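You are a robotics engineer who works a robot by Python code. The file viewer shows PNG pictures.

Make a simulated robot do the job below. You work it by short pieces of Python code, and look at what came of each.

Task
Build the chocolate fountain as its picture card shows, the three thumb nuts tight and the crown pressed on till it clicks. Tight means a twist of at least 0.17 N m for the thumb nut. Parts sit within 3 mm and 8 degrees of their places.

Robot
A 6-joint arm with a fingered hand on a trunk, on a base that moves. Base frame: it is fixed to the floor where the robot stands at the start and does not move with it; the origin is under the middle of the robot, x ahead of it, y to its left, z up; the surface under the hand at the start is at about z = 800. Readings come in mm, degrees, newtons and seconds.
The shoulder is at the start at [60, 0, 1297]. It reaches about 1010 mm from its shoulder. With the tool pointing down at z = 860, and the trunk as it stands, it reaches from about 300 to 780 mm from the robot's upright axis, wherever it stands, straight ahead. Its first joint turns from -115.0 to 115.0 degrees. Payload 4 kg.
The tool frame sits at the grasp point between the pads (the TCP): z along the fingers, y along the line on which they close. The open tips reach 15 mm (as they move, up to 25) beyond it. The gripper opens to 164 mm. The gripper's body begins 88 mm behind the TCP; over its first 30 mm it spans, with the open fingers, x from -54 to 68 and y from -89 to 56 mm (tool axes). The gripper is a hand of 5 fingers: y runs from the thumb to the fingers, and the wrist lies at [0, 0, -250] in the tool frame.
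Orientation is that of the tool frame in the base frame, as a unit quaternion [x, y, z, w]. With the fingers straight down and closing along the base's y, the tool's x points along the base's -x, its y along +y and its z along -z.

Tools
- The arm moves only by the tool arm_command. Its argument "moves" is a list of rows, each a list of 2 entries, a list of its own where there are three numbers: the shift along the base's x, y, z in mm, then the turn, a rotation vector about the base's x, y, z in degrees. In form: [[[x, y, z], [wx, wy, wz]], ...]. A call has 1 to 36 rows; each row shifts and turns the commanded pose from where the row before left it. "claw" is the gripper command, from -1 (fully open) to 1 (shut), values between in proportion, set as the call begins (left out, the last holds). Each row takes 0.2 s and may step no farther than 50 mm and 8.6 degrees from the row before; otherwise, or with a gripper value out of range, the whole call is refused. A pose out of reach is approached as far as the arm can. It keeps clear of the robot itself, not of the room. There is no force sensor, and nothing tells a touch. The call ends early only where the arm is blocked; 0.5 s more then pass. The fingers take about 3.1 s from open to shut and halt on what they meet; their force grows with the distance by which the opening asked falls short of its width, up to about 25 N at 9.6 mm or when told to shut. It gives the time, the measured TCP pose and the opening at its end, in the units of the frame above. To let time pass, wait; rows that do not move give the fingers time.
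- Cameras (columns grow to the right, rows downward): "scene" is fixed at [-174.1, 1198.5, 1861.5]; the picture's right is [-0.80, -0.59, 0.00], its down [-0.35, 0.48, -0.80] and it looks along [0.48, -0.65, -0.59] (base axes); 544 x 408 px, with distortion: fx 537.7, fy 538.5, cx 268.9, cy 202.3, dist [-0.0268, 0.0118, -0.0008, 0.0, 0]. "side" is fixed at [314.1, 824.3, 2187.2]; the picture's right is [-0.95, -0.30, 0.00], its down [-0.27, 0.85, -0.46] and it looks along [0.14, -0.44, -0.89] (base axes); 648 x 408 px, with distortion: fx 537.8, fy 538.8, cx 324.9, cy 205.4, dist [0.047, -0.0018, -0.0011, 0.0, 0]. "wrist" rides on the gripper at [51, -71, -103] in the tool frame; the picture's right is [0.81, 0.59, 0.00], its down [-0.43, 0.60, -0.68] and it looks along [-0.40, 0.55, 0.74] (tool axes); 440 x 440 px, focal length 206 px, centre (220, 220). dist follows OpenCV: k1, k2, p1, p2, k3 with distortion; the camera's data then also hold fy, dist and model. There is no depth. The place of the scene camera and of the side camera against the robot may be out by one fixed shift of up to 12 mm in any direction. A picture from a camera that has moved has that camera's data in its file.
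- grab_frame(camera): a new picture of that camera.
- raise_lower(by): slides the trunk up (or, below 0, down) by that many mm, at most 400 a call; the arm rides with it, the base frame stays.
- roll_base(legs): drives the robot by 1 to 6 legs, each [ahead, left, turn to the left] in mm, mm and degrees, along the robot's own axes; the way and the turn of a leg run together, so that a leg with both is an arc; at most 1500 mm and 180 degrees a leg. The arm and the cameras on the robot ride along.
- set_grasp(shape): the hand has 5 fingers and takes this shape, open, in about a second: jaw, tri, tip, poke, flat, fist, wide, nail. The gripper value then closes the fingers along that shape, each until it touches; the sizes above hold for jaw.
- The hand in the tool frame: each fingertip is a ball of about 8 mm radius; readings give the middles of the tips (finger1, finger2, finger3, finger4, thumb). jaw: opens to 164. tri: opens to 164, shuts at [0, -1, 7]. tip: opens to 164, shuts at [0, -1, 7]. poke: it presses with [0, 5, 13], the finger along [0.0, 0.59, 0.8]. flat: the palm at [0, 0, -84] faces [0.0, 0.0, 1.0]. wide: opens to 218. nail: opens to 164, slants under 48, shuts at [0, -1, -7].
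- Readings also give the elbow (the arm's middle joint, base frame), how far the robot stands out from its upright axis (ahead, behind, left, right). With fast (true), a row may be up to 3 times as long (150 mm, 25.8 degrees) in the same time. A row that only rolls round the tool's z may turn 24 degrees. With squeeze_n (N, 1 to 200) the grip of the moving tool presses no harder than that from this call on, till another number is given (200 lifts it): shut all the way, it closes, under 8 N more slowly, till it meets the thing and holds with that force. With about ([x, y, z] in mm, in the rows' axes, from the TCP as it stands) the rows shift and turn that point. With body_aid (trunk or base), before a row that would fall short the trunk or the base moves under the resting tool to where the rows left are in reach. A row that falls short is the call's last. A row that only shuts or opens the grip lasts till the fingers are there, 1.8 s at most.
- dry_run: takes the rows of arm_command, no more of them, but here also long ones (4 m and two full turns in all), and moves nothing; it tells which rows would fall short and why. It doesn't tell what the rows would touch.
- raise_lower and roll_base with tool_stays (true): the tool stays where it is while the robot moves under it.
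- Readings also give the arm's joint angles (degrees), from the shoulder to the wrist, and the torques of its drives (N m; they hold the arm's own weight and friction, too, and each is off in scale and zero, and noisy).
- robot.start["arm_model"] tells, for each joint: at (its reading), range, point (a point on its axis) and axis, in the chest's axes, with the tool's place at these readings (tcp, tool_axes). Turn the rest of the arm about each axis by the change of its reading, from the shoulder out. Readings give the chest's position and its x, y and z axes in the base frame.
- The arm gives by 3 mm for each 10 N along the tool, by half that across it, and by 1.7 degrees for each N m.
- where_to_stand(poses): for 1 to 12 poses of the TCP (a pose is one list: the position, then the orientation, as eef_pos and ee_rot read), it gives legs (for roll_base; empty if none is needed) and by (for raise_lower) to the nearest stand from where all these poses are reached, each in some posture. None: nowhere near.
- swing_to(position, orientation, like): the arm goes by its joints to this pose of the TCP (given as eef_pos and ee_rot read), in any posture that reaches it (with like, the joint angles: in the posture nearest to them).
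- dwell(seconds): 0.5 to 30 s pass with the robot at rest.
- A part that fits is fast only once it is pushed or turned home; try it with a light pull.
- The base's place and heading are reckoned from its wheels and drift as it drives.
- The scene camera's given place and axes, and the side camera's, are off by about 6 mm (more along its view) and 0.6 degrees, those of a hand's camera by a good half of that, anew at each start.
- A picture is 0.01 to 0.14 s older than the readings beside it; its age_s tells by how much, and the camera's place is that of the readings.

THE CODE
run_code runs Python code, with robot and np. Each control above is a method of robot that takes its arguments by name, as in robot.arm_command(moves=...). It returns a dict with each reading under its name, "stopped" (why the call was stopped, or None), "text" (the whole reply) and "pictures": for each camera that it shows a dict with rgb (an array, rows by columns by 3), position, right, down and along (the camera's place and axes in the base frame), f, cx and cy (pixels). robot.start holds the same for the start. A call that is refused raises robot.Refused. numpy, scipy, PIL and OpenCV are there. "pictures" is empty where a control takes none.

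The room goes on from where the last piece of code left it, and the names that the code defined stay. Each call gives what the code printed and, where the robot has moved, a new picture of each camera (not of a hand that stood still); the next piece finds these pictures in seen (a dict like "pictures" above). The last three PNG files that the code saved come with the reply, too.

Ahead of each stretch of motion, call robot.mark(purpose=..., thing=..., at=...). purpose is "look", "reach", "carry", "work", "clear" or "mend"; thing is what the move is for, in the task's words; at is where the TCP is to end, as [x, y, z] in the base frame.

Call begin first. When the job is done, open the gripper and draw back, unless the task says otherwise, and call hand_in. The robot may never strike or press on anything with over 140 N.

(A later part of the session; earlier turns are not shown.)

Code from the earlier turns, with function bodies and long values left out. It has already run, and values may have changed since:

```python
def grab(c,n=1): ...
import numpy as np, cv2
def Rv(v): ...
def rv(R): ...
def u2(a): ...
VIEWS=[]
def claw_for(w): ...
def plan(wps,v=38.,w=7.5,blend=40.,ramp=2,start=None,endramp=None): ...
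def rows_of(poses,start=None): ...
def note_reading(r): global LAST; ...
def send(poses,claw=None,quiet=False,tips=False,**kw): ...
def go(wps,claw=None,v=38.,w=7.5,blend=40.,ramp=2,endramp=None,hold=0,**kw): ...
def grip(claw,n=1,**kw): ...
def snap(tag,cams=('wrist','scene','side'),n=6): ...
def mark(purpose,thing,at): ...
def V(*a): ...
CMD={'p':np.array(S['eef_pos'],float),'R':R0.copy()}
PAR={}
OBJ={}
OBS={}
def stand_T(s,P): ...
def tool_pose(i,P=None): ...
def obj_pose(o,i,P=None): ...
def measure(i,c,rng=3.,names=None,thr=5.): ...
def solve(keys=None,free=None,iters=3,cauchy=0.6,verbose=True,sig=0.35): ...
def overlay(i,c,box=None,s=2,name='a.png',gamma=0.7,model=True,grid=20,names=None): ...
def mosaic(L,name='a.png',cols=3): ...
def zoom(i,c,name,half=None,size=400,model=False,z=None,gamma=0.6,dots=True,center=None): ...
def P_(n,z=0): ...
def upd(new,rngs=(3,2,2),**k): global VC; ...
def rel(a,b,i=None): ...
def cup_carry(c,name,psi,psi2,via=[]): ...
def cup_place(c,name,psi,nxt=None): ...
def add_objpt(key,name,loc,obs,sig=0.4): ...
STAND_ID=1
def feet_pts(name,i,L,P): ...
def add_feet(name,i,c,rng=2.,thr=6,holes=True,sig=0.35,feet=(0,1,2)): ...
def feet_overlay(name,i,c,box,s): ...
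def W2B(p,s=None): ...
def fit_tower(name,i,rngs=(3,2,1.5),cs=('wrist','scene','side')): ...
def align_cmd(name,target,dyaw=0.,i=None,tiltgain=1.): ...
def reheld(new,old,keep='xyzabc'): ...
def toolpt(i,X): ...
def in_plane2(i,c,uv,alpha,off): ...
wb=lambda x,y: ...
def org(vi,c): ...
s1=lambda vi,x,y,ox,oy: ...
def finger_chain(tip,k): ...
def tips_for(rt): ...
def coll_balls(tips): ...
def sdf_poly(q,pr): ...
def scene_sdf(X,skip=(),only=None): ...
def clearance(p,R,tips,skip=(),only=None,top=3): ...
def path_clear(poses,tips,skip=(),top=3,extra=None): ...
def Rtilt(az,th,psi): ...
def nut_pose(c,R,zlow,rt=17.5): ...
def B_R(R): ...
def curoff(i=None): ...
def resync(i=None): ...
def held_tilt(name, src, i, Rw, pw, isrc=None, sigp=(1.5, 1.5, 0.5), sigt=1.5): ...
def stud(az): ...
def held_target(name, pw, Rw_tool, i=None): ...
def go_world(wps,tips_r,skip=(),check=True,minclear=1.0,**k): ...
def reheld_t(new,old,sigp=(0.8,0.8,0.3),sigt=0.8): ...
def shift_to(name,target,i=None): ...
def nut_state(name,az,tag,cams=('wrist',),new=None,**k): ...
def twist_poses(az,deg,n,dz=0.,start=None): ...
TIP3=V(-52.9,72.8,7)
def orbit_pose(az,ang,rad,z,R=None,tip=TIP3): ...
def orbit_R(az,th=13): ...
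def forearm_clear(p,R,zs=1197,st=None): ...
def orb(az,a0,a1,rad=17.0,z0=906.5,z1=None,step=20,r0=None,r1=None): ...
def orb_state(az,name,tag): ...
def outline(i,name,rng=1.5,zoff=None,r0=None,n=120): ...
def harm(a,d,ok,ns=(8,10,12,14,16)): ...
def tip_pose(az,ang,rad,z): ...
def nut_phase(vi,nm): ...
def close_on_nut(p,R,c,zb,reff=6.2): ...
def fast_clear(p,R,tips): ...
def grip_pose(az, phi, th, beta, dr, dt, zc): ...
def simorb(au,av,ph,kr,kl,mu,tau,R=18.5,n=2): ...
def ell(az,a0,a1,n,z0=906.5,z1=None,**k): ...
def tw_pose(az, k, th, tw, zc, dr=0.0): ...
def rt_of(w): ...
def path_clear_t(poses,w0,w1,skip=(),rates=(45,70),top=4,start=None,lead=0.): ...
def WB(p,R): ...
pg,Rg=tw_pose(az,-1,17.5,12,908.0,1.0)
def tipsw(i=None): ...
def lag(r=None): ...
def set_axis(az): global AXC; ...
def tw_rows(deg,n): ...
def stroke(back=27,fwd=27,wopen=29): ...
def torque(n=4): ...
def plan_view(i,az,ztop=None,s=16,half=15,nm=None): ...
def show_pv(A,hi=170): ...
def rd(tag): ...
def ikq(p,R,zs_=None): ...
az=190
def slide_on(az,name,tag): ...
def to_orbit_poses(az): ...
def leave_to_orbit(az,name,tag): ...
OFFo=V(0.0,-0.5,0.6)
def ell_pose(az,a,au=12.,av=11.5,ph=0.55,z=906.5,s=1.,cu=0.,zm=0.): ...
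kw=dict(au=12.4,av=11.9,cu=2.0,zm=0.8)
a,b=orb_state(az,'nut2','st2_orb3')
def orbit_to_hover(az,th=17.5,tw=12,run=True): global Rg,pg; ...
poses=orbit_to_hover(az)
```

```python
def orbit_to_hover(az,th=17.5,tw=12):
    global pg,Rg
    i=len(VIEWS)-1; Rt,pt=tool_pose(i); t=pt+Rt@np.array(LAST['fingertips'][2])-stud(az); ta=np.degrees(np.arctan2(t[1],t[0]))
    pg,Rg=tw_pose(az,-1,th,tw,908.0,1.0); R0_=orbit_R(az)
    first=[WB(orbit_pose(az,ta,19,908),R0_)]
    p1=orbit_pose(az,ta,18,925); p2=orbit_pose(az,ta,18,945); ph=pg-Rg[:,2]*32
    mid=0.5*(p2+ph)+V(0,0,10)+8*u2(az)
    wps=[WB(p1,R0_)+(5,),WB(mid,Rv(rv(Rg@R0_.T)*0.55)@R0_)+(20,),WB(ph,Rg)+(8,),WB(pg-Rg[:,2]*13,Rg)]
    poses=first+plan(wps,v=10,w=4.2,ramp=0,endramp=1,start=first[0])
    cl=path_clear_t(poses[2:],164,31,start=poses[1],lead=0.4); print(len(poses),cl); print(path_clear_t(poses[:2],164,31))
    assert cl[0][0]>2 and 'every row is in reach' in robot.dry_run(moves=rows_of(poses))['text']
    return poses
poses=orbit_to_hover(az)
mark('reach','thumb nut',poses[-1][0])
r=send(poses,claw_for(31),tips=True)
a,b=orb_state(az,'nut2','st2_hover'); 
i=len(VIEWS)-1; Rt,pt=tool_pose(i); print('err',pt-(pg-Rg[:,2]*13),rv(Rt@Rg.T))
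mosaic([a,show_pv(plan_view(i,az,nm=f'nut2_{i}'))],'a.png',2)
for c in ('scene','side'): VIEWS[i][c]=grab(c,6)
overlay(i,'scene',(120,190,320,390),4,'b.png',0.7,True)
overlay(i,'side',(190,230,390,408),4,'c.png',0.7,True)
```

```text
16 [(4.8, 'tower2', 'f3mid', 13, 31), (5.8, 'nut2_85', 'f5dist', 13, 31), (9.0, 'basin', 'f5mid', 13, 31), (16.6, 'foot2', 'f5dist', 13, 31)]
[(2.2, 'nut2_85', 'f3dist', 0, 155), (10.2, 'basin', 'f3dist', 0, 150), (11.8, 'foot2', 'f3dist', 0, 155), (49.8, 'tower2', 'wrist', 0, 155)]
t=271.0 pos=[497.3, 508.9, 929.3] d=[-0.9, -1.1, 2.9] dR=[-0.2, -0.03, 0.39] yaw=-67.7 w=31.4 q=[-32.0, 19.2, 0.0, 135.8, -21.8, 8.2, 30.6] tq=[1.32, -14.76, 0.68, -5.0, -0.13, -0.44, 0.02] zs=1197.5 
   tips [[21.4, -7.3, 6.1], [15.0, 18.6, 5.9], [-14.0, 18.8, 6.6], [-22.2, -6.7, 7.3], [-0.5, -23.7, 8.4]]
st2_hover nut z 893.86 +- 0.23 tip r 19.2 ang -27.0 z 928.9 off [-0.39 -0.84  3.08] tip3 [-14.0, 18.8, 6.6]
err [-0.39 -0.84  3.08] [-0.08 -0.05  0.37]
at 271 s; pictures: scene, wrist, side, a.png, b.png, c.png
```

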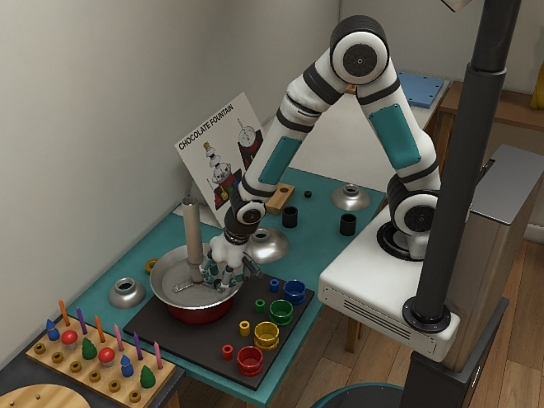

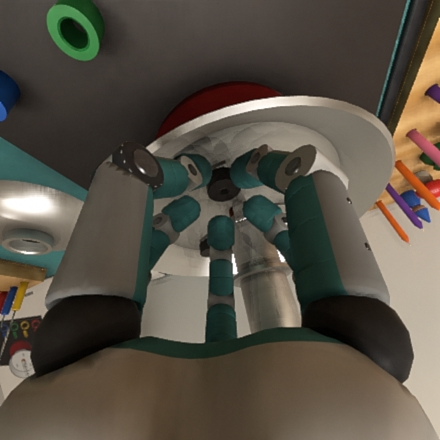

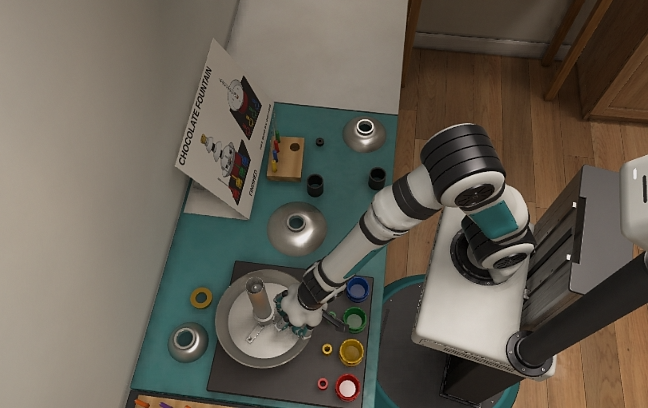

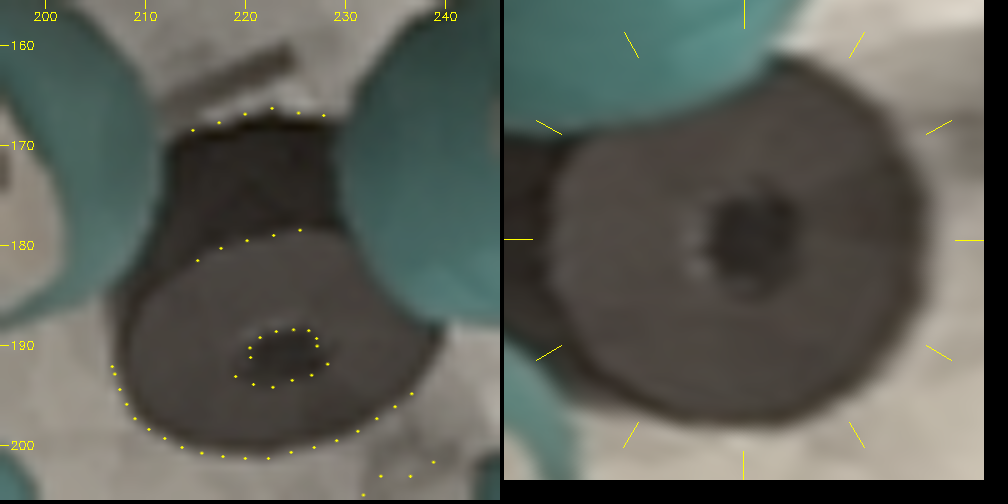

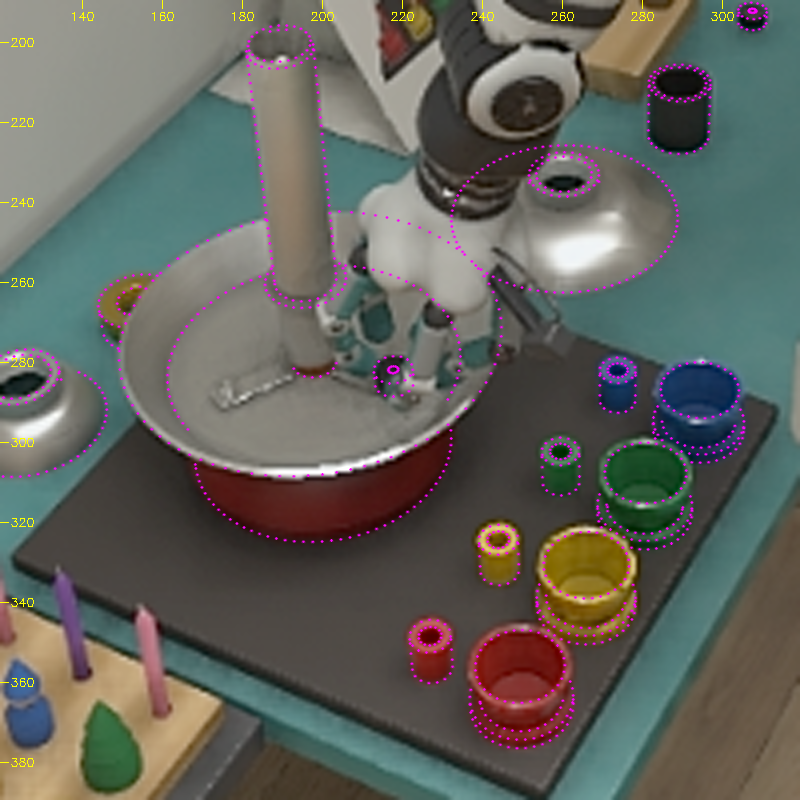

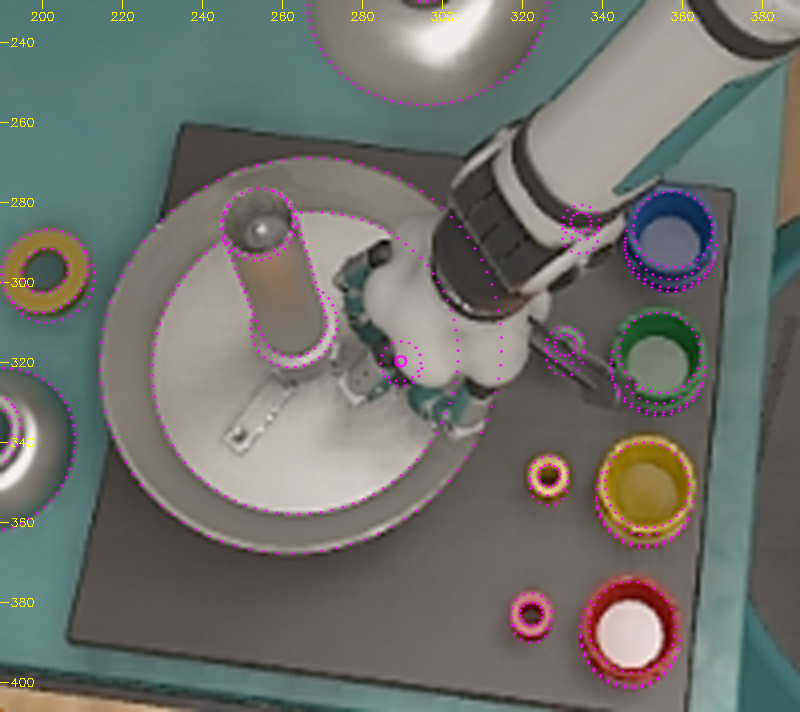

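```python
NUT='nut2'
def rd(tag):
    print(tag,'t',LAST['t'],'w',LAST['grip_width'],'tq',LAST['joint torques'][4:],'lag',lag(),'d',np.round(np.array(LAST['eef_pos'])-CMD['p'],1))
    orb_state(az,NUT,tag); i=len(VIEWS)-1; return show_pv(plan_view(i,az,nm=f'{NUT}_{i}'))
def first_stroke():
    off=curoff()*V(1,1,0.8); pgc=W2B(pg)-off-V(0,0,0.6)
    mark('reach','thumb nut',pgc)
    go([(pgc,B_R(Rg))],v=6,ramp=1,quiet=True)
    L=[rd('low')]; i=len(VIEWS)-1; e=tool_pose(i)[1]-pg; print('err',e)
    assert np.hypot(e[0],e[1])<2.2 and e[2]<2.5
    set_axis(az); mark('work','thumb nut',CMD['p'])
    send([(CMD['p'],CMD['R'])]+tw_rows(-25,5),1.0,quiet=True); L.append(rd('end')); print(tipsw())
    return L
L=first_stroke(); mosaic(L,'a.png',2)
```

```text
low t 272.1 w 31.0 tq [0.07, -0.08, 0.19] lag (array([-0.8, -2.9,  0.7, -1.2,  1. ]), np.float64(-0.6)) d [-0.4 -1.   2.3]
low nut z 893.78 +- 0.2 tip r 21.6 ang -16.0 z 914.0 off [-0.67 -0.22  3.71] tip3 [-14.0, 18.8, 6.6]
err [-0.29  0.61  0.64]
end t 274.2 w 20.4 tq [-0.33, -0.55, 0.19] lag (array([-6.1, -7.5, -3.3, -2.1,  0.4]), np.float64(-3.7)) d [-1.3 -1.2  1.2]
end nut z 893.8 +- 0.22 tip r 16.6 ang -41.0 z 911.3 off [-1.82 -1.02  1.76] tip3 [-10.2, 15.9, 6.3]
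[[17.4, 118.9, 906.2], [16.9, 46.9, 910.3], [16.6, -40.9, 911.3], [16.2, -116.2, 906.5], [16.7, 177.7, 903.6]]
at 274 s; pictures: scene, wrist, side, a.png
```

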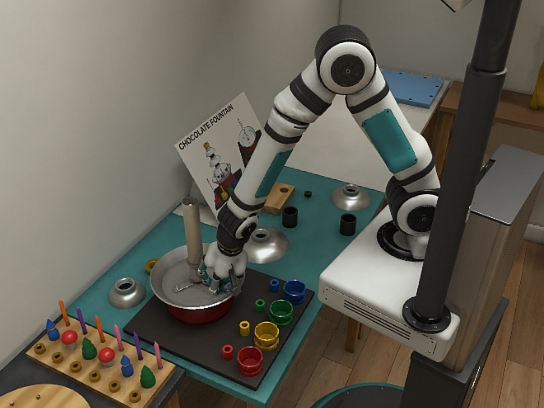

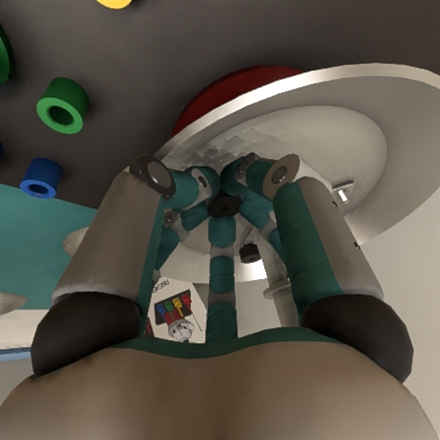

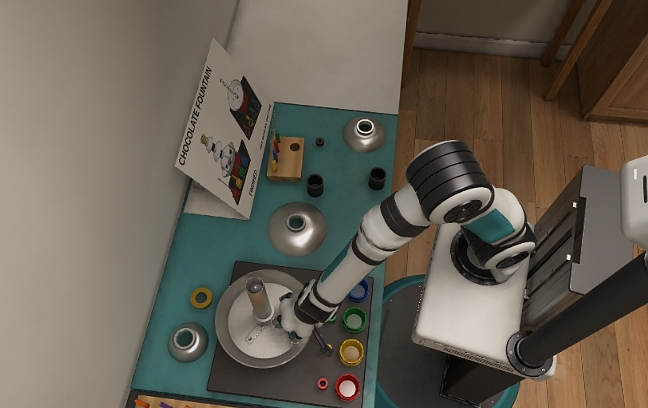

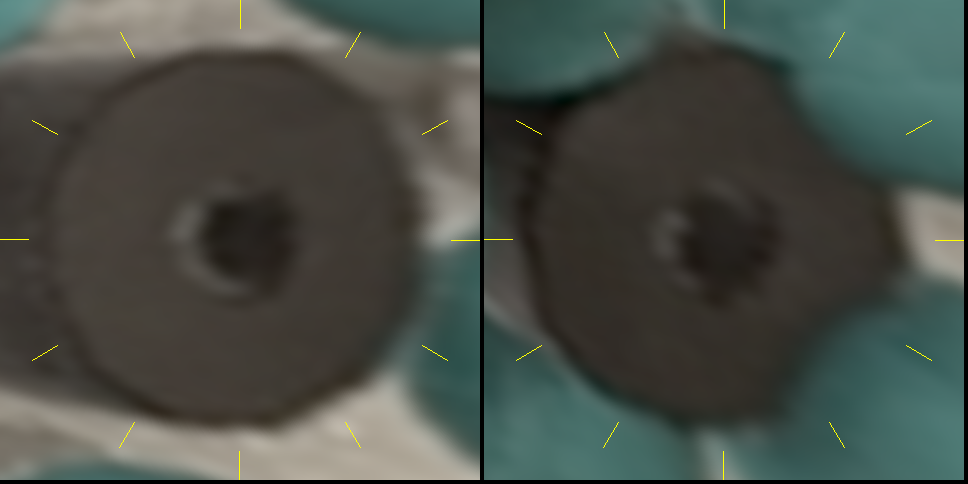

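```python
def stroke2(back=25,fwd=25,n=2):
    mark('work','thumb nut',CMD['p'])
    send([(CMD['p'],CMD['R'])]+tw_rows(back,4),claw_for(29.5),quiet=True); L=[rd('open')]
    send([(CMD['p'],CMD['R'])]+tw_rows(-fwd,5),1.0,quiet=True); L.append(rd('end')); print(tipsw())
    if n and LAST['joint torques'][6]>0.1: torque(n)
    return L
L=L+stroke2(25,24); mosaic(L,'a.png',2)
```

```text
open t 276.5 w 29.1 tq [0.01, -0.37, 0.02] lag (array([-6.7, -5.6, -2.7, -2.3, -0.6]), np.float64(-3.6)) d [ 0.4 -1.2  2. ]
open nut z 893.83 +- 0.2 tip r 20.7 ang -13.0 z 913.7 off [ 0.24 -0.48  3.36] tip3 [-11.9, 18.1, 6.4]
end t 279.1 w 26.2 tq [-0.06, -0.03, 0.33] lag (array([-3.7, -6.2, -2.2, -4. , -1.3]), np.float64(-3.5)) d [0.3 0.1 3.8]
end nut z 893.74 +- 0.24 tip r 16.9 ang -35.0 z 913.6 off [ 0.54 -0.12  2.69] tip3 [-10.1, 15.1, 4.8]
[[16.1, 108.8, 906.6], [17.3, 44.8, 912.6], [16.9, -34.5, 913.6], [16.2, -105.9, 907.6], [17.3, 177.5, 904.9]]
J7 [0.33 0.28 0.27] mean [  0.5  -17.68   0.83  -6.43   0.1   -0.24   0.29] lag (array([-0.2, 39.3,  2.8, -0.3, -1.3]), np.float64(8.1))
at 280 s; pictures: scene, wrist, side, a.png
```

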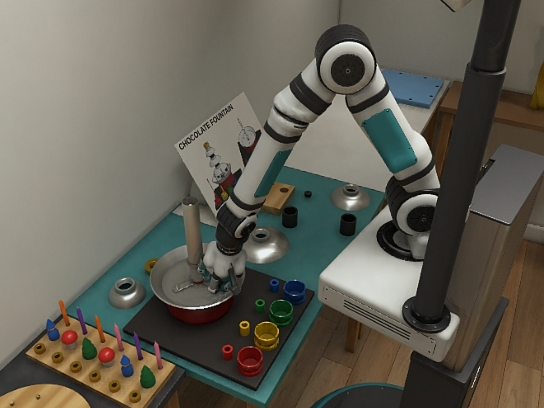

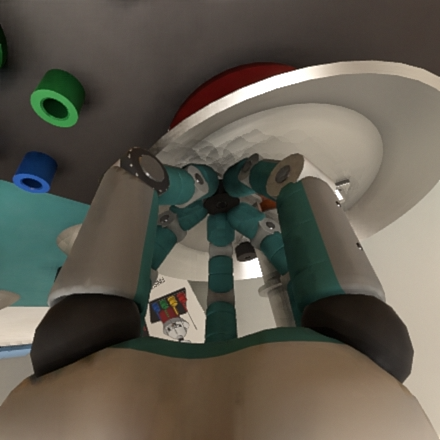

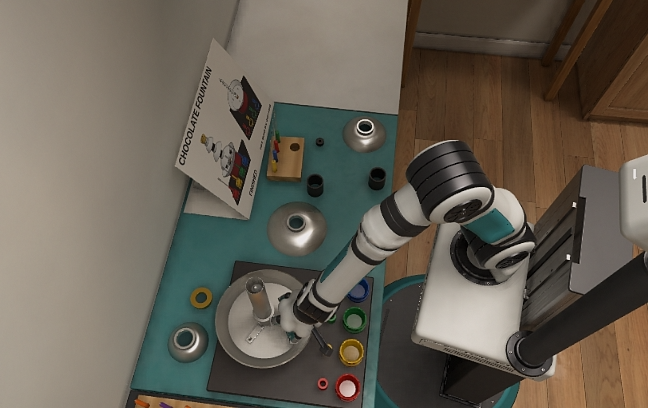

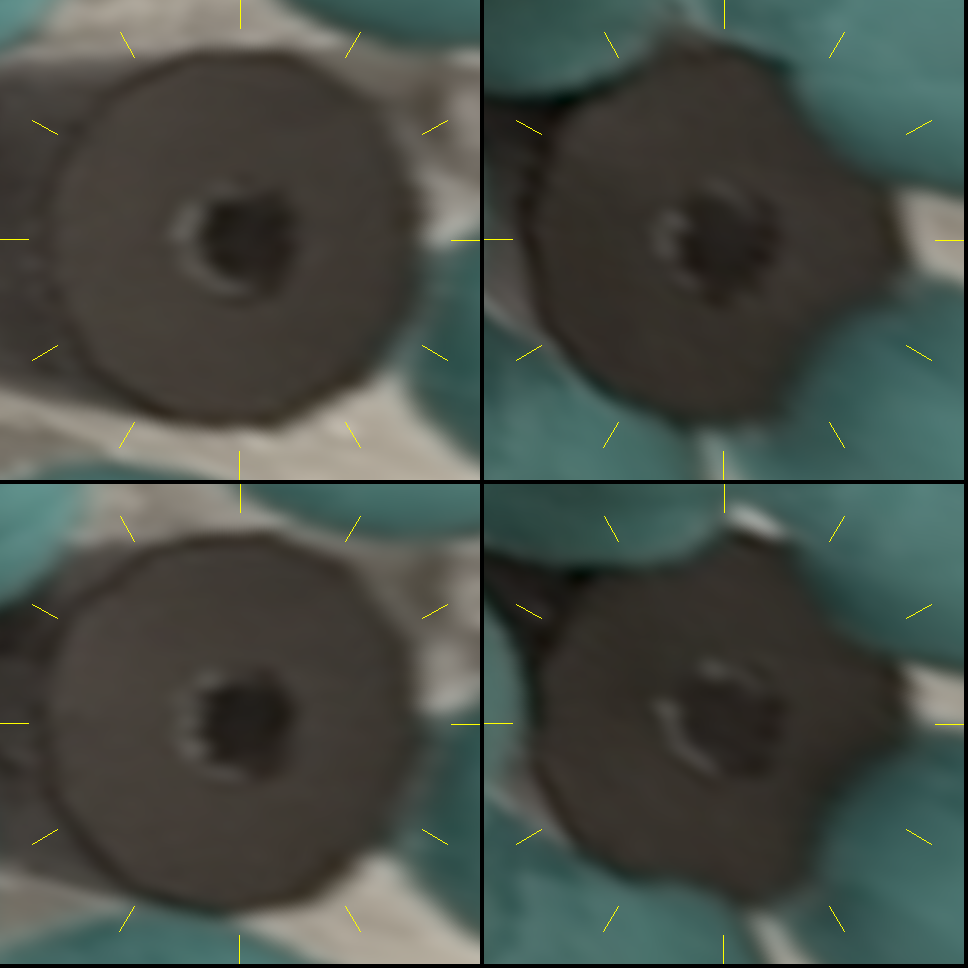

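```python
snap('st2_end',cams=('wrist',)); i=len(VIEWS)-1
Rc=stand_T(STAND_ID,PAR)[0]@CMD['R']; pc=tool_pose(i)[1]
RA=Rtilt(130,11.5,-140); pA=nut_pose(P_('nutA'),RA,808.2)
wps=[(pc-45*Rc[:,2],Rc,12),(V(478,400,985),Rtilt(165,14,-102),50),(V(590,-10,915),RA,50),(pA-48*RA[:,2],RA,15),(pA-17*RA[:,2],RA)]
w2=[WB(w[0],w[1])+tuple(w[2:]) for w in wps]
poses=[(CMD['p'],CMD['R'])]+plan(w2,v=40,ramp=3,endramp=4)
cl=path_clear(poses[2:],24.,top=6); print(len(poses),cl)
print([ikq(*[stand_T(STAND_ID,PAR)[0]@p+stand_T(STAND_ID,PAR)[1],stand_T(STAND_ID,PAR)[0]@R]) for p,R in poses[::2]])
rr=robot.dry_run(moves=rows_of(poses)); print(rr['text'])
assert cl[0][0]>2 and 'every row is in reach' in rr['text']
mark('clear','thumb nut',CMD['p'])
send(poses[:1],claw_for(33),quiet=True)
pv=rd('st2_done')
mark('reach','thumb nut',poses[-1][0])
r=send(poses[1:],tips=True)
snap('nutA_hover'); i=len(VIEWS)-1
upd([(i,'wrist')],rngs=(3,1.5))
Rt,pt=tool_pose(i); pA=nut_pose(P_('nutA'),RA,808.2); print('nutA',P_('nutA'),'err',pt-(pA-17*RA[:,2]),rv(Rt@RA.T),'off',curoff())
mosaic([pv,zoom(i,'wrist','nutA',40,size=480)],'a.png',2)
```

```text
22 [(3.8, 'tower2', 'f2mid', 0), (5.5, 'nut2_90', 'f4dist', 0), (7.4, 'basin', 'f5mid', 0), (8.8, 'nutA', 'f5dist', 19), (15.3, 'block', 'f1mid', 19), (15.8, 'foot2', 'f5dist', 0)]
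[[-37.0, 24.0, 0.0, 132.0, -48.0, 15.0, 84.0], [-37.0, 19.0, 0.0, 133.0, -39.0, 18.0, 76.0], [-32.0, 11.0, 0.0, 138.0, -29.0, 21.0, 64.0], [-20.0, 6.0, 0.0, 142.0, -22.0, 22.0, 53.0], [-7.0, 8.0, 0.0, 141.0, -20.0, 20.0, 46.0], [5.0, 13.0, 0.0, 137.0, -17.0, 18.0, 38.0], [15.0, 19.0, 0.0, 131.0, -13.0, 19.0, 32.0], [23.0, 26.0, 0.0, 122.0, -11.0, 21.0, 28.0], [29.0, 34.0, 0.0, 111.0, -9.0, 24.0, 27.0], [34.0, 43.0, 0.0, 101.0, -8.0, 25.0, 23.0], [34.0, 49.0, 0.0, 97.0, -8.0, 23.0, 23.0]]
every row is in reach
fingertips at the last pose, as now bent (base frame): [[619.0, -48.0, 831.0], [618.0, -73.0, 838.0], [609.0, -79.0, 835.0], [594.0, -69.0, 830.0], [599.0, -49.0, 830.0]]
st2_done t 281.4 w 31.5 tq [-0.13, -0.4, 0.06] lag (array([ 2.7, 37.6,  4.5, -0.8,  0.3]), np.float64(8.8)) d [-0.6 -0.3  4. ]
st2_done nut z 893.79 +- 0.21 tip r 17.9 ang -45.0 z 915.1 off [-0.56 -0.34  4.57] tip3 [-12.8, 15.0, 5.3]
t=286.7 pos=[609.4, -61.3, 837.2] d=[0.1, -0.8, 2.5] dR=[-0.01, 0.05, 0.37] yaw=-139.8 w=33.2 q=[34.4, 49.5, 0.0, 96.6, -7.7, 22.8, 22.1] tq=[0.8, -24.01, 0.89, -6.66, -0.13, -0.25, 0.06] zs=1197.9 
   tips [[23.0, -7.5, 5.5], [13.9, 20.2, 5.3], [-13.3, 19.2, 6.9], [-23.6, -6.0, 5.6], [0.4, -23.7, 6.3]]
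n 57012 median|r| 0.141 max step side.x 0.56
n 57012 median|r| 0.141 max step v93.b 0.13
nutA [613.64 -64.05   0.  ] err [ 0.45 -1.08  2.53] [-0.    0.06  0.3 ] off [ 0.57 -1.2   2.53]
at 287 s; pictures: scene, wrist, side, a.png
```

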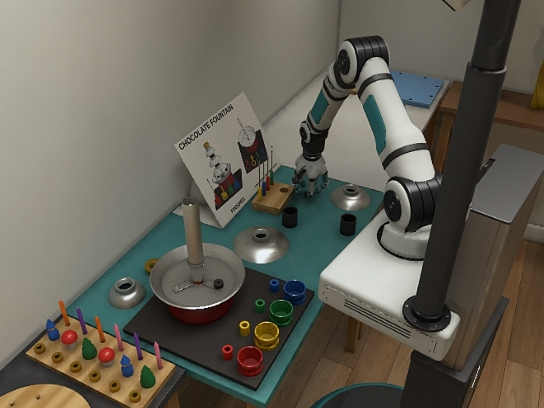

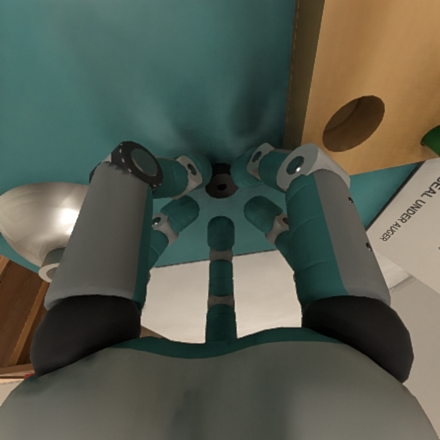

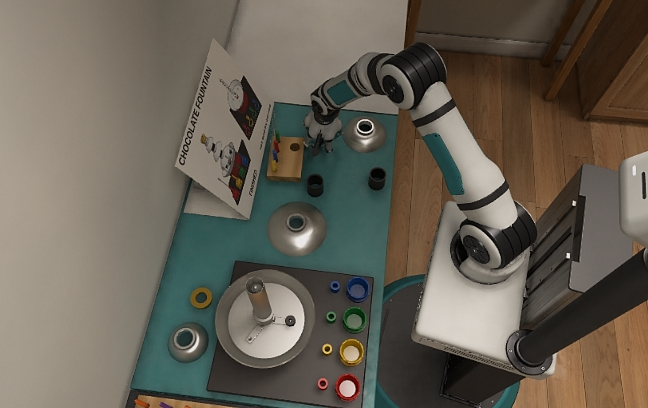

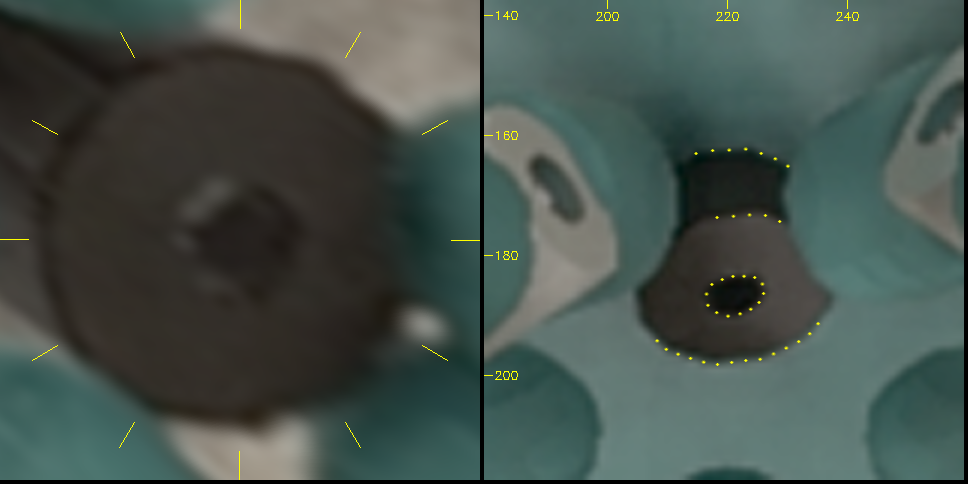

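```python
off=curoff()*V(0.8,0.8,1.0)
pt_=W2B(pA+V(0,0,-0.1))-off
mark('reach','thumb nut',pt_)
r=go([(pt_,B_R(RA))],v=7,ramp=1,tips=True)
snap('nutA_low',cams=('wrist',)); i=len(VIEWS)-1; upd([(i,'wrist')],rngs=(2,))
Rt,pt=tool_pose(i); e=pt-pA; print('err',e)
if np.hypot(e[0],e[1])<1.8 and e[2]<2.0:
    r=grip(1.0,1,squeeze_n=8)
    snap('nutA_grip',cams=('wrist',)); i=len(VIEWS)-1
    Rw,pw=obj_pose(OBJ['nutA'],i-1); held_tilt('nutA_g','nutA',i,Rw,pw,sigt=1.0)
    for rng in (2.5,1.5):
        measure(i,'wrist',rng); solve([kk for kk in OBS if kk[0]==i],free=lambda n:n.split('.')[0] in('nutA_g',f'v{i}'),verbose=False)
    R_,p_=obj_pose(OBJ['nutA_g'],i); print(p_,np.degrees(R_[:2,2]),tool_pose(i)[1]-pA)
    L=[zoom(i-1,'wrist','nutA',40,size=480),zoom(i,'wrist','nutA_g',40,size=480)]
    if 19<LAST['grip_width']<25 and np.hypot(*np.degrees(R_[:2,2]))<4:
        mark('carry','thumb nut',CMD['p']+V(-2,2,22))
        r=go([(CMD['p']+V(-2,2,22),CMD['R'])],v=9,ramp=1,endramp=0,tips=True)
        i=nut_state('nutA_g',70,'nutA_lift',new='nutA_h',sigp=(1.0,1.0,0.8),sigt=1.5); L.append(zoom(i,'wrist','nutA_h',40,size=480))
    mosaic(L,'a.png',3)
```

```text
t=288.0 pos=[611.1, -63.4, 820.4] d=[-0.0, -1.1, 5.0] dR=[-0.05, 0.16, 0.35] yaw=-139.8 w=33.8 q=[34.4, 52.1, 0.0, 95.1, -8.0, 21.9, 22.3] tq=[0.99, -22.33, 0.56, -6.4, 0.11, -0.39, -0.05] zs=1198.0 
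   tips [[23.0, -7.5, 5.5], [13.9, 20.2, 5.3], [-13.3, 19.2, 6.9], [-23.6, -6.0, 5.6], [-0.5, -23.2, 4.7]]
n 57085 median|r| 0.141 max step v94.z 0.84
err [-0.45  0.03  1.33]
t=289.1 pos=[609.6, -62.7, 818.4] d=[-1.5, -0.4, 3.0] dR=[0.11, 0.09, 0.33] yaw=-139.8 w=22.1 q=[34.4, 52.1, 0.0, 95.1, -8.1, 21.8, 22.4] tq=[0.65, -23.79, 0.62, -6.03, -0.08, -0.45, -0.02] zs=1197.8 
   tips [[18.3, -6.1, 6.5], [10.9, 15.7, 5.7], [-10.9, 14.6, 7.0], [-17.4, -5.4, 6.5], [-0.2, -17.4, 6.3]]
[613.62 -64.5  798.03] [-0.32  0.46] [-0.33 -0.36  0.36]
t=290.2 pos=[609.4, -61.2, 840.0] d=[0.3, -0.9, 2.6] dR=[-0.01, 0.05, 0.37] yaw=-139.8 w=22.0 q=[34.4, 49.1, 0.0, 96.9, -7.7, 23.0, 22.0] tq=[0.2, -24.55, 0.73, -6.67, 0.03, -0.16, -0.05] zs=1197.9 
   tips [[17.1, -6.3, 5.4], [10.8, 15.1, 6.5], [-10.7, 14.5, 6.6], [-16.2, -4.8, 5.9], [-0.2, -17.4, 6.3]]
nutA_lift nut-stud [  28.22 -641.61  820.02] tilt [-0.82  0.43] off [ 0.53 -1.54  2.82] in hand [np.float64(1.08), np.float64(-0.67), np.float64(-20.24), np.float64(0.08), np.float64(-0.44)]
at 290 s; pictures: scene, wrist, side, a.png
```

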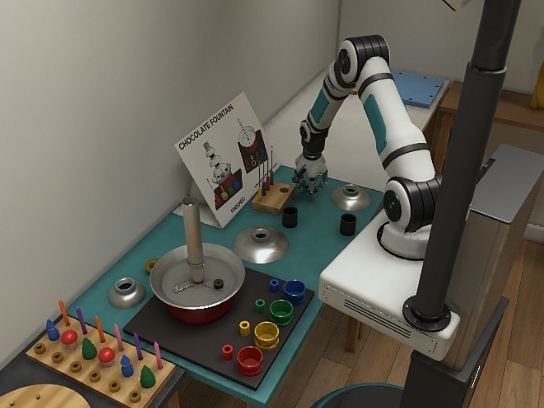

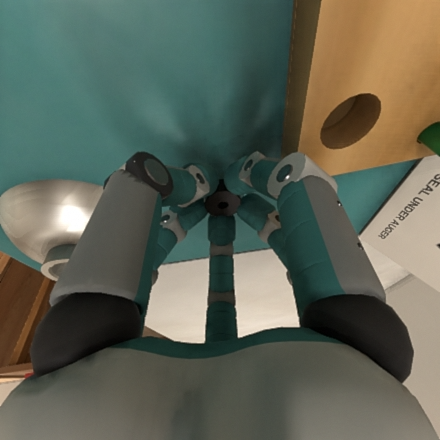

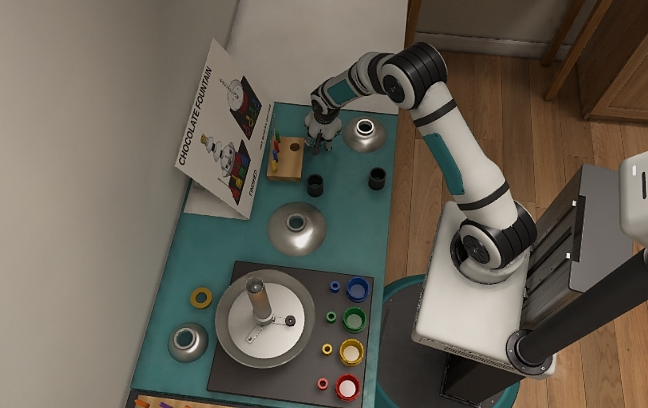

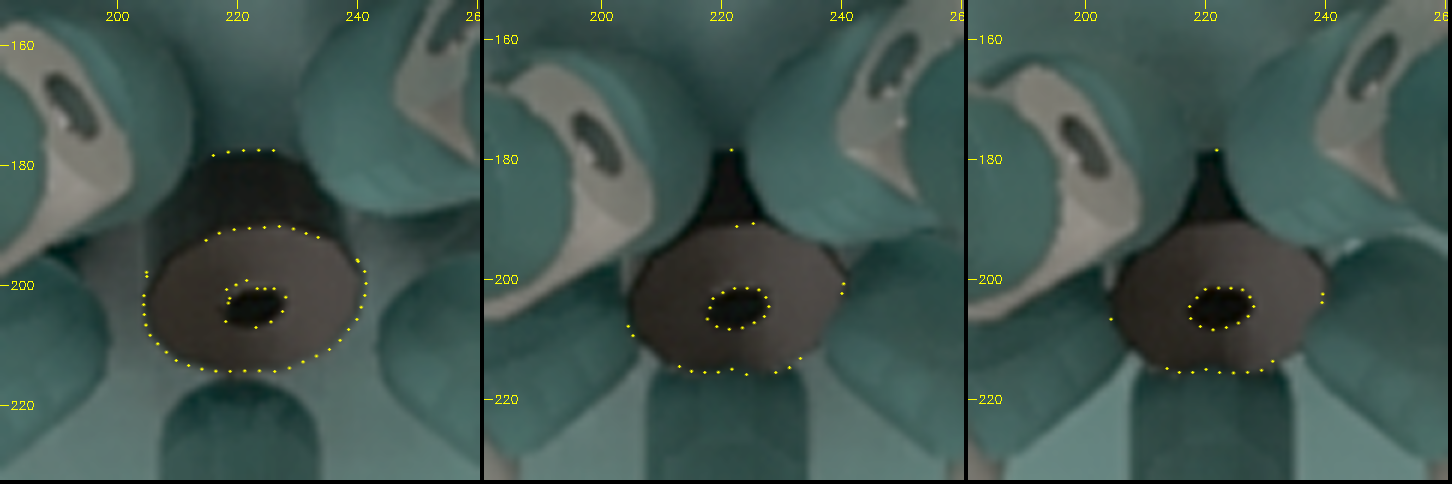

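```python
az=70
R3=Rtilt(az,11.5,az+90-360)
pst=held_target('nutA_h',stud(az)+V(0,0,910),R3)
def toW(p,R):
    Rs,ts=stand_T(STAND_ID,PAR); return Rs@p+ts,Rs@R
routes={'near':[(V(590,-40,890),Rtilt(128,11.5,-142),35),(V(455,400,985),Rtilt(90,11.5,-180),60),(V(460,590,985),Rtilt(75,11.5,-195),50),(pst+V(0,0,50)+32*u2(az+25),R3,25),(pst+V(0,0,14)+2*u2(az),R3,6),(pst,R3)],
 'far':[(V(600,-45,890),Rtilt(128,11.5,-142),35),(V(610,200,960),Rtilt(100,11.5,-170),80),(V(685,500,980),Rtilt(72,11.5,-198),70),(pst+V(0,0,50)+45*u2(az-35),R3,25),(pst+V(0,0,14)+2*u2(az),R3,6),(pst,R3)]}
RP={}
for k,wps in routes.items():
    w2=[WB(w[0],w[1])+tuple(w[2:]) for w in wps]
    poses=plan(w2,v=40,ramp=2,endramp=8); RP[k]=poses
    print(k,len(poses),path_clear(poses,18.5,top=6))
    print([ikq(*toW(p,R)) for p,R in poses[::3]])
    print(robot.dry_run(moves=rows_of(poses))['text'][:150])
    print([(round(np.hypot(*(toW(p,R)[0]-P_('F'))[:2])),clearance(*toW(p,R),18.5,top=1)[0]) for p,R in poses[8:]])
```

```text
(p, R, zs=1197, st=None)
near 27 [(5.8, 'tower2', 'f2mid', 26), (18.7, 'foot1', 'f5dist', 26), (19.5, 'aug2', 'palm', 26), (20.7, 'basin', 'f5mid', 26), (30.3, 'block', 'f1dist', 0), (31.5, 'shaft', 'f2dist', 26)]
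[[34.0, 48.0, 0.0, 98.0, -8.0, 23.0, 23.0], [28.0, 34.0, 0.0, 113.0, -14.0, 23.0, 42.0], [16.0, 24.0, 0.0, 127.0, -23.0, 24.0, 71.0], [-0.0, 16.0, 0.0, 134.0, -23.0, 29.0, 97.0], [-18.0, 11.0, 0.0, 135.0, -18.0, 38.0, 120.0], [-34.0, 16.0, 0.0, 126.0, -12.0, 46.0, 139.0], [-43.0, 27.0, 0.0, 109.0, -7.0, 54.0, 153.0], [-38.0, 39.0, 0.0, 90.0, -7.0, 61.0, 152.0], [-35.0, 42.0, 0.0, 91.0, -8.0, 57.0, 150.0]]
every row is in reach
fingertips at the last pose, as now bent (base frame): [[602.0, 578.0, 925.0], [589.0, 561.0, 930.0], [569.0, 568.0, 930.0], [57
[(321, (92.6, 'tierL', 'f1dist')), (286, (104.9, 'tierL', 'f1dist')), (253, (98.4, 'basin', 'f5prox')), (221, (69.3, 'tower2', 'cam')), (193, (41.1, 'tower2', 'cam')), (165, (17.9, 'tower2', 'cam')), (140, (8.7, 'tower2', 'cam')), (118, (22.0, 'tower2', 'cam')), (106, (24.8, 'tower2', 'f1prox')), (108, (35.7, 'tower2', 'palm')), (106, (39.7, 'tower2', 'palm')), (93, (20.4, 'tower2', 'f2prox')), (85, (12.4, 'tower2', 'f2prox')), (86, (20.5, 'tower2', 'f2prox')), (81, (22.6, 'tower2', 'f2prox')), (71, (14.3, 'tower2', 'f2mid')), (64, (8.0, 'tower2', 'f2mid')), (62, (6.3, 'tower2', 'f2mid')), (61, (5.8, 'tower2', 'f2mid'))]
far 25 [(5.8, 'tower2', 'f2mid', 24), (18.7, 'foot1', 'f5dist', 24), (19.5, 'aug2', 'palm', 24), (20.7, 'basin', 'f5mid', 24), (29.5, 'block', 'f1dist', 0), (31.5, 'shaft', 'f2dist', 24)]
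[[34.0, 48.0, 0.0, 98.0, -8.0, 24.0, 23.0], [26.0, 36.0, 0.0, 108.0, -14.0, 27.0, 45.0], [13.0, 30.0, 0.0, 113.0, -19.0, 33.0, 75.0], [-1.0, 29.0, 0.0, 111.0, -18.0, 41.0, 99.0], [-13.0, 34.0, 0.0, 100.0, -14.0, 51.0, 118.0], [-23.0, 42.0, 0.0, 84.0, -10.0, 61.0, 135.0], [-32.0, 44.0, 0.0, 80.0, -8.0, 65.0, 146.0], [-35.0, 42.0, 0.0, 88.0, -8.0, 59.0, 150.0], [-35.0, 43.0, 0.0, 91.0, -8.0, 56.0, 150.0]]
every row is in reach
fingertips at the last pose, as now bent (base frame): [[601.0, 578.0, 926.0], [589.0, 561.0, 931.0], [569.0, 568.0, 931.0], [57
[(315, (98.7, 'tierL', 'f5dist')), (279, (106.3, 'tierL', 'f5dist')), (244, (93.0, 'basin', 'f5prox')), (211, (75.7, 'basin', 'f5mid')), (180, (56.9, 'basin', 'f5dist')), (154, (45.3, 'basin', 'f5dist')), (134, (43.3, 'basin', 'f5dist')), (118, (41.4, 'tower2', 'f4prox')), (104, (36.9, 'tower2', 'palm')), (95, (22.3, 'tower2', 'f3prox')), (93, (20.1, 'tower2', 'f3prox')), (95, (28.3, 'tower2', 'f3prox')), (83, (22.8, 'tower2', 'f3prox')), (72, (14.1, 'tower2', 'f3mid')), (64, (8.3, 'tower2', 'f3mid')), (62, (6.3, 'tower2', 'f2mid')), (61, (5.8, 'tower2', 'f2mid'))]
at 290 s; pictures: scene, wrist, side
```

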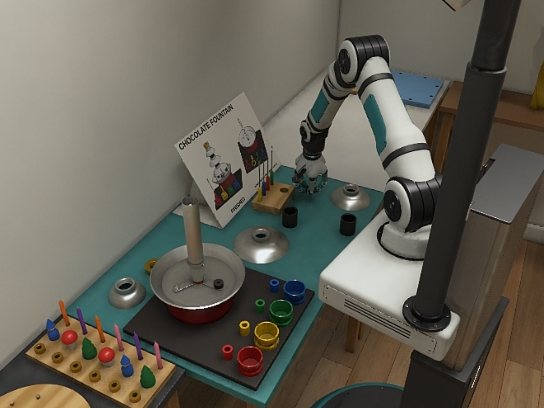

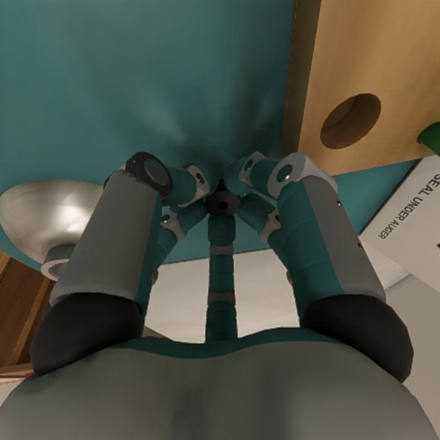

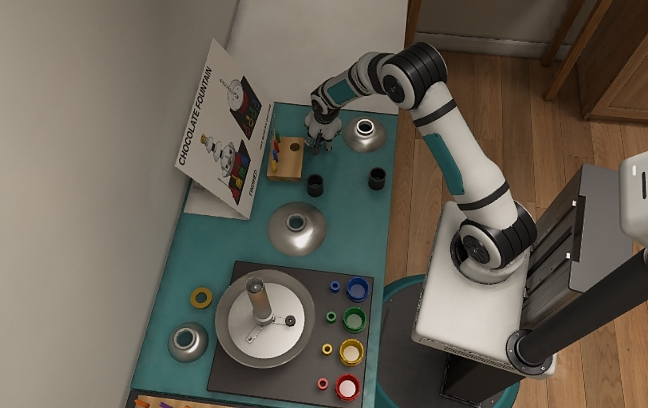

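```python
wps=[(V(600,-45,890),Rtilt(128,11.5,-142),35),(V(615,200,960),Rtilt(100,11.5,-170),80),(V(700,520,985),Rtilt(70,11.5,-200),70),(pst+V(0,0,52)+58*u2(az-28),R3,25),(pst+V(0,0,14)+2*u2(az),R3,6),(pst,R3)]
w2=[WB(w[0],w[1])+tuple(w[2:]) for w in wps]
poses=plan(w2,v=40,ramp=2,endramp=8)
cl=path_clear(poses,18.5,top=6); fc=[forearm_clear(*toW(p,R)) for p,R in poses]; print(len(poses),cl,fc)
print([clearance(*toW(p,R),18.5,top=1)[0][0] for p,R in poses])
assert min(fc)>15 and cl[0][0]>4 and 'every row is in reach' in robot.dry_run(moves=rows_of(poses))['text']
mark('carry','thumb nut',poses[-1][0])
r=send(poses,tips=True)
i=nut_state('nutA_h',az,'st3_hover',cams=('wrist','scene','side'),new='nutA_h2',sigp=(0.3,0.3,0.3),sigt=0.8)
mosaic([zoom(i,'wrist','nutA_h2',40,size=480),zoom(i,'scene','nutA_h2',25,size=480),zoom(i,'side','nutA_h2',25,size=480)],'a.png',3)
```

```text
26 [(5.8, 'tower2', 'f2mid', 25), (18.7, 'foot1', 'f5dist', 25), (19.5, 'aug2', 'palm', 25), (20.7, 'basin', 'f5mid', 25), (29.4, 'block', 'f1dist', 0), (31.5, 'shaft', 'f2dist', 25)] [931.8, 931.8, 931.8, 931.8, 931.8, 931.8, 931.8, 931.8, 931.8, 931.8, 931.8, 931.8, 931.8, 88.7, 83.9, 84.6, 85.9, 86.4, 88.4, 93.4, 88.0, 72.7, 59.5, 49.2, 42.6, 39.6]
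[29.4, 47.2, 62.6, 53.9, 51.0, 61.5, 75.9, 93.2, 98.4, 106.4, 97.5, 81.2, 63.8, 51.0, 47.7, 49.0, 50.5, 44.0, 35.3, 40.3, 38.8, 26.2, 15.3, 8.5, 6.3, 5.8]
t=296.3 pos=[582.3, 579.2, 933.2] d=[-2.1, -1.2, 3.0] dR=[-0.05, 0.56, 0.3] yaw=160.3 w=21.4 q=[-35.0, 42.4, 0.0, 91.6, -7.8, 55.9, 149.5] tq=[0.84, -23.86, 0.43, -7.48, -0.08, 0.08, -0.08] zs=1198.2 
   tips [[17.1, -6.3, 5.4], [10.8, 15.1, 6.5], [-10.4, 14.7, 6.3], [-16.2, -5.3, 5.6], [0.2, -18.7, 5.7]]
st3_hover nut-stud [ -0.32  -2.3  912.44] tilt [0.32 1.81] off [-0.19 -2.52  2.51] in hand [np.float64(0.65), np.float64(-0.6), np.float64(-20.32), np.float64(-0.39), np.float64(-0.7)]
at 296 s; pictures: scene, wrist, side, a.png
```

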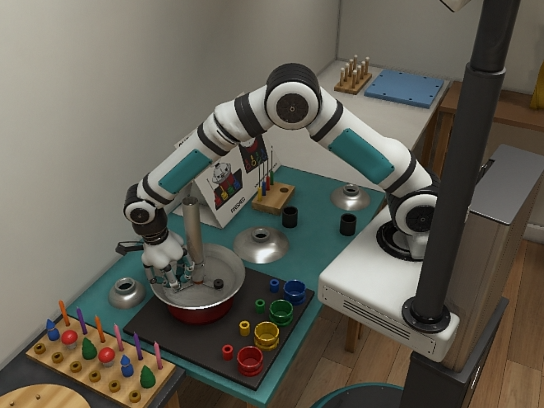

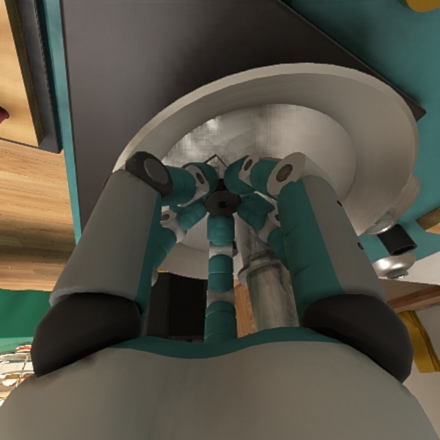

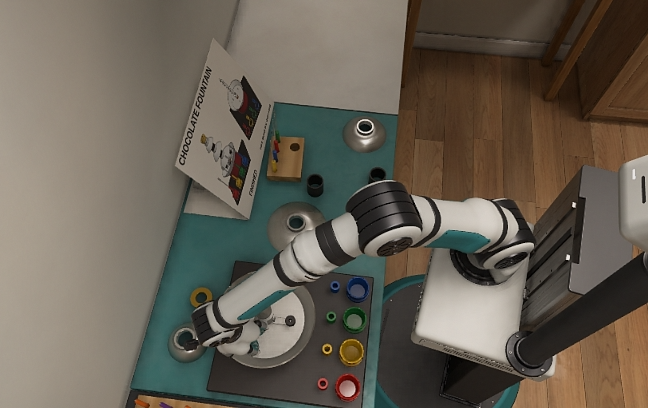

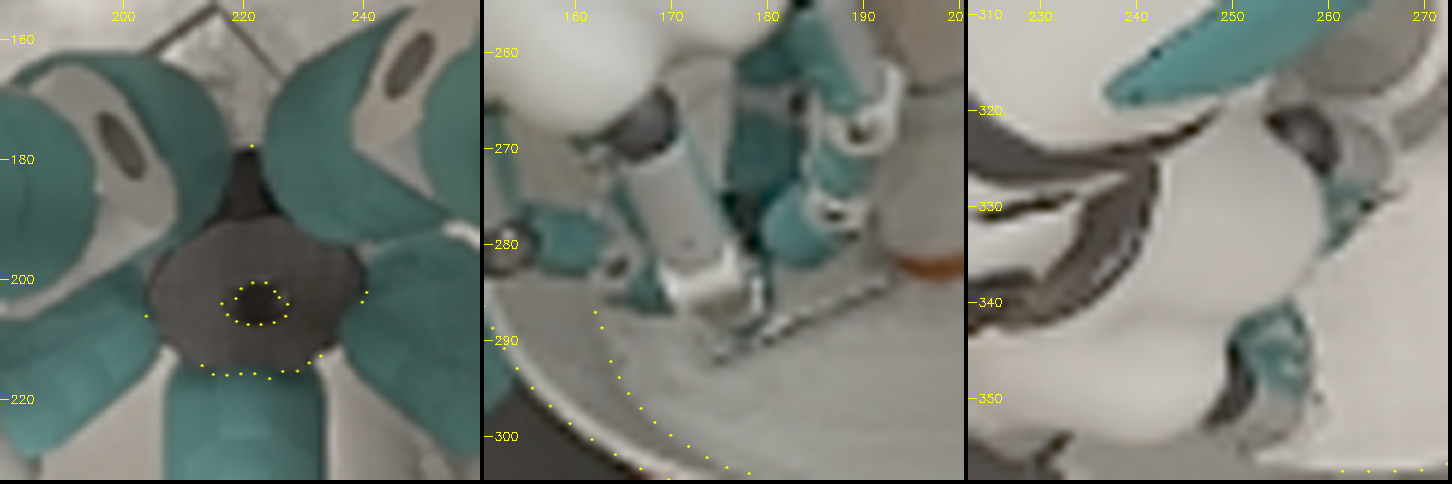

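```python
pt_=shift_to('nutA_h2',stud(az)+V(0,0,906.8))
mark('carry','thumb nut',pt_)
r=go([(pt_,CMD['R'])],v=4,ramp=0,tips=True)
i=nut_state('nutA_h2',az,'st3_tip',new='nutA_h3',sigp=(0.2,0.2,0.2),sigt=0.3)
e=obj_pose(OBJ['nutA_h3'],i)[1]-stud(az)
mosaic([zoom(i,'wrist','nutA_h3',40,size=480)],'b.png',1)
if np.hypot(e[0],e[1])<0.5: slide_on(az,'nutA_h3','st3')
```

```text
t=297.0 pos=[584.4, 581.5, 926.7] d=[-0.3, -1.2, 2.1] dR=[-0.05, 0.56, 0.3] yaw=160.3 w=20.6 q=[-35.2, 43.2, 0.0, 91.1, -7.8, 55.7, 149.7] tq=[0.5, -24.55, 0.82, -7.2, -0.14, 0.08, 0.03] zs=1198.2 
   tips [[17.1, -6.3, 5.4], [10.8, 15.1, 6.5], [-10.7, 14.4, 6.6], [-16.2, -5.3, 5.6], [0.2, -18.7, 5.7]]
st3_tip nut-stud [  0.44   0.48 906.91] tilt [0.55 2.1 ] off [ 0.35 -2.22  2.67] in hand [np.float64(0.21), np.float64(-0.38), np.float64(-20.38), np.float64(-0.15), np.float64(-0.15)]
at 297 s; pictures: scene, wrist, side, b.png
```

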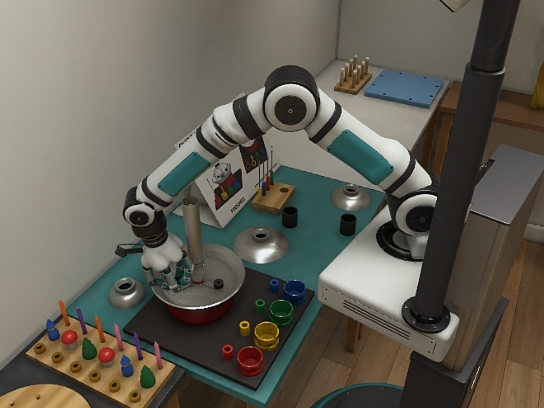

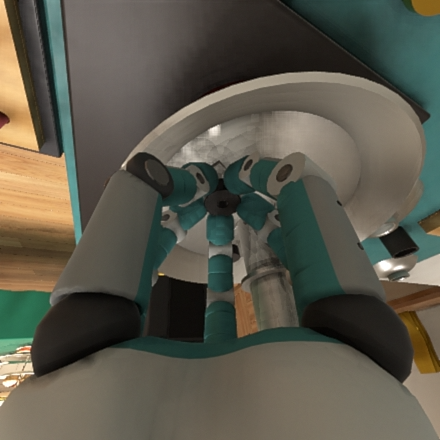

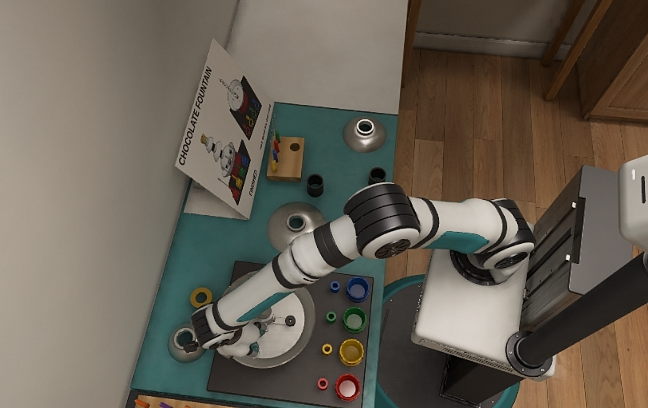

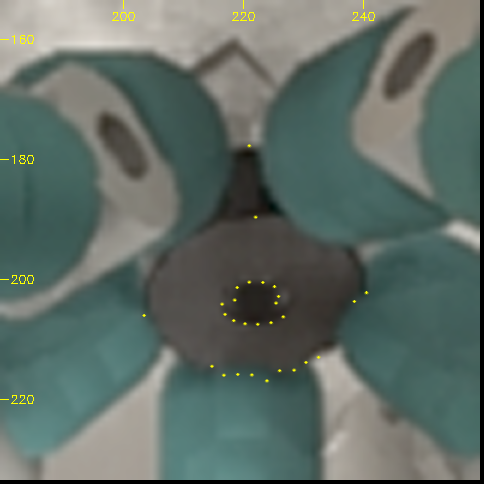

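```python
slide_on(az,'nutA_h3','st3')
```

```text
t=297.7 pos=[585.5, 582.6, 922.1] d=[1.2, 0.3, 2.9] dR=[-0.05, 0.56, 0.3] yaw=160.3 w=20.6 q=[-35.3, 43.7, 0.0, 91.2, -7.8, 55.2, 149.8] tq=[0.66, -24.08, 1.02, -7.95, -0.12, 0.11, 0.04] zs=1198.2 
   tips [[17.1, -6.3, 5.4], [10.8, 15.1, 6.5], [-10.7, 14.4, 6.6], [-16.2, -5.3, 5.6], [0.2, -18.7, 5.7]]
st3_in nut-stud [ -0.06   0.8  902.27] tilt [0.93 2.73] off [ 0.24 -1.56  3.28] in hand [np.float64(0.07), np.float64(-0.23), np.float64(-20.22), np.float64(-0.67), np.float64(-0.37)]
t=299.0 pos=[583.5, 582.3, 917.8] d=[-1.0, 0.1, 4.9] dR=[0.2, 0.19, 0.44] yaw=152.3 w=20.9 q=[-34.5, 44.5, 0.0, 90.4, -6.1, 55.4, 156.0] tq=[1.85, -21.79, 0.63, -6.58, -0.26, -0.17, -0.01] zs=1198.2 
   tips [[17.1, -6.3, 5.4], [10.8, 15.1, 6.5], [-11.0, 14.3, 7.3], [-16.4, -4.7, 6.7], [0.1, -16.8, 5.4]]
st3_on nut-stud [  0.22   0.34 898.64] tilt [-0.35  1.23] off [ 0.57 -1.65  5.23] in hand [np.float64(0.29), np.float64(-0.46), np.float64(-19.55), np.float64(1.59), np.float64(0.48)]
at 299 s; pictures: scene, wrist, side, a.png
```

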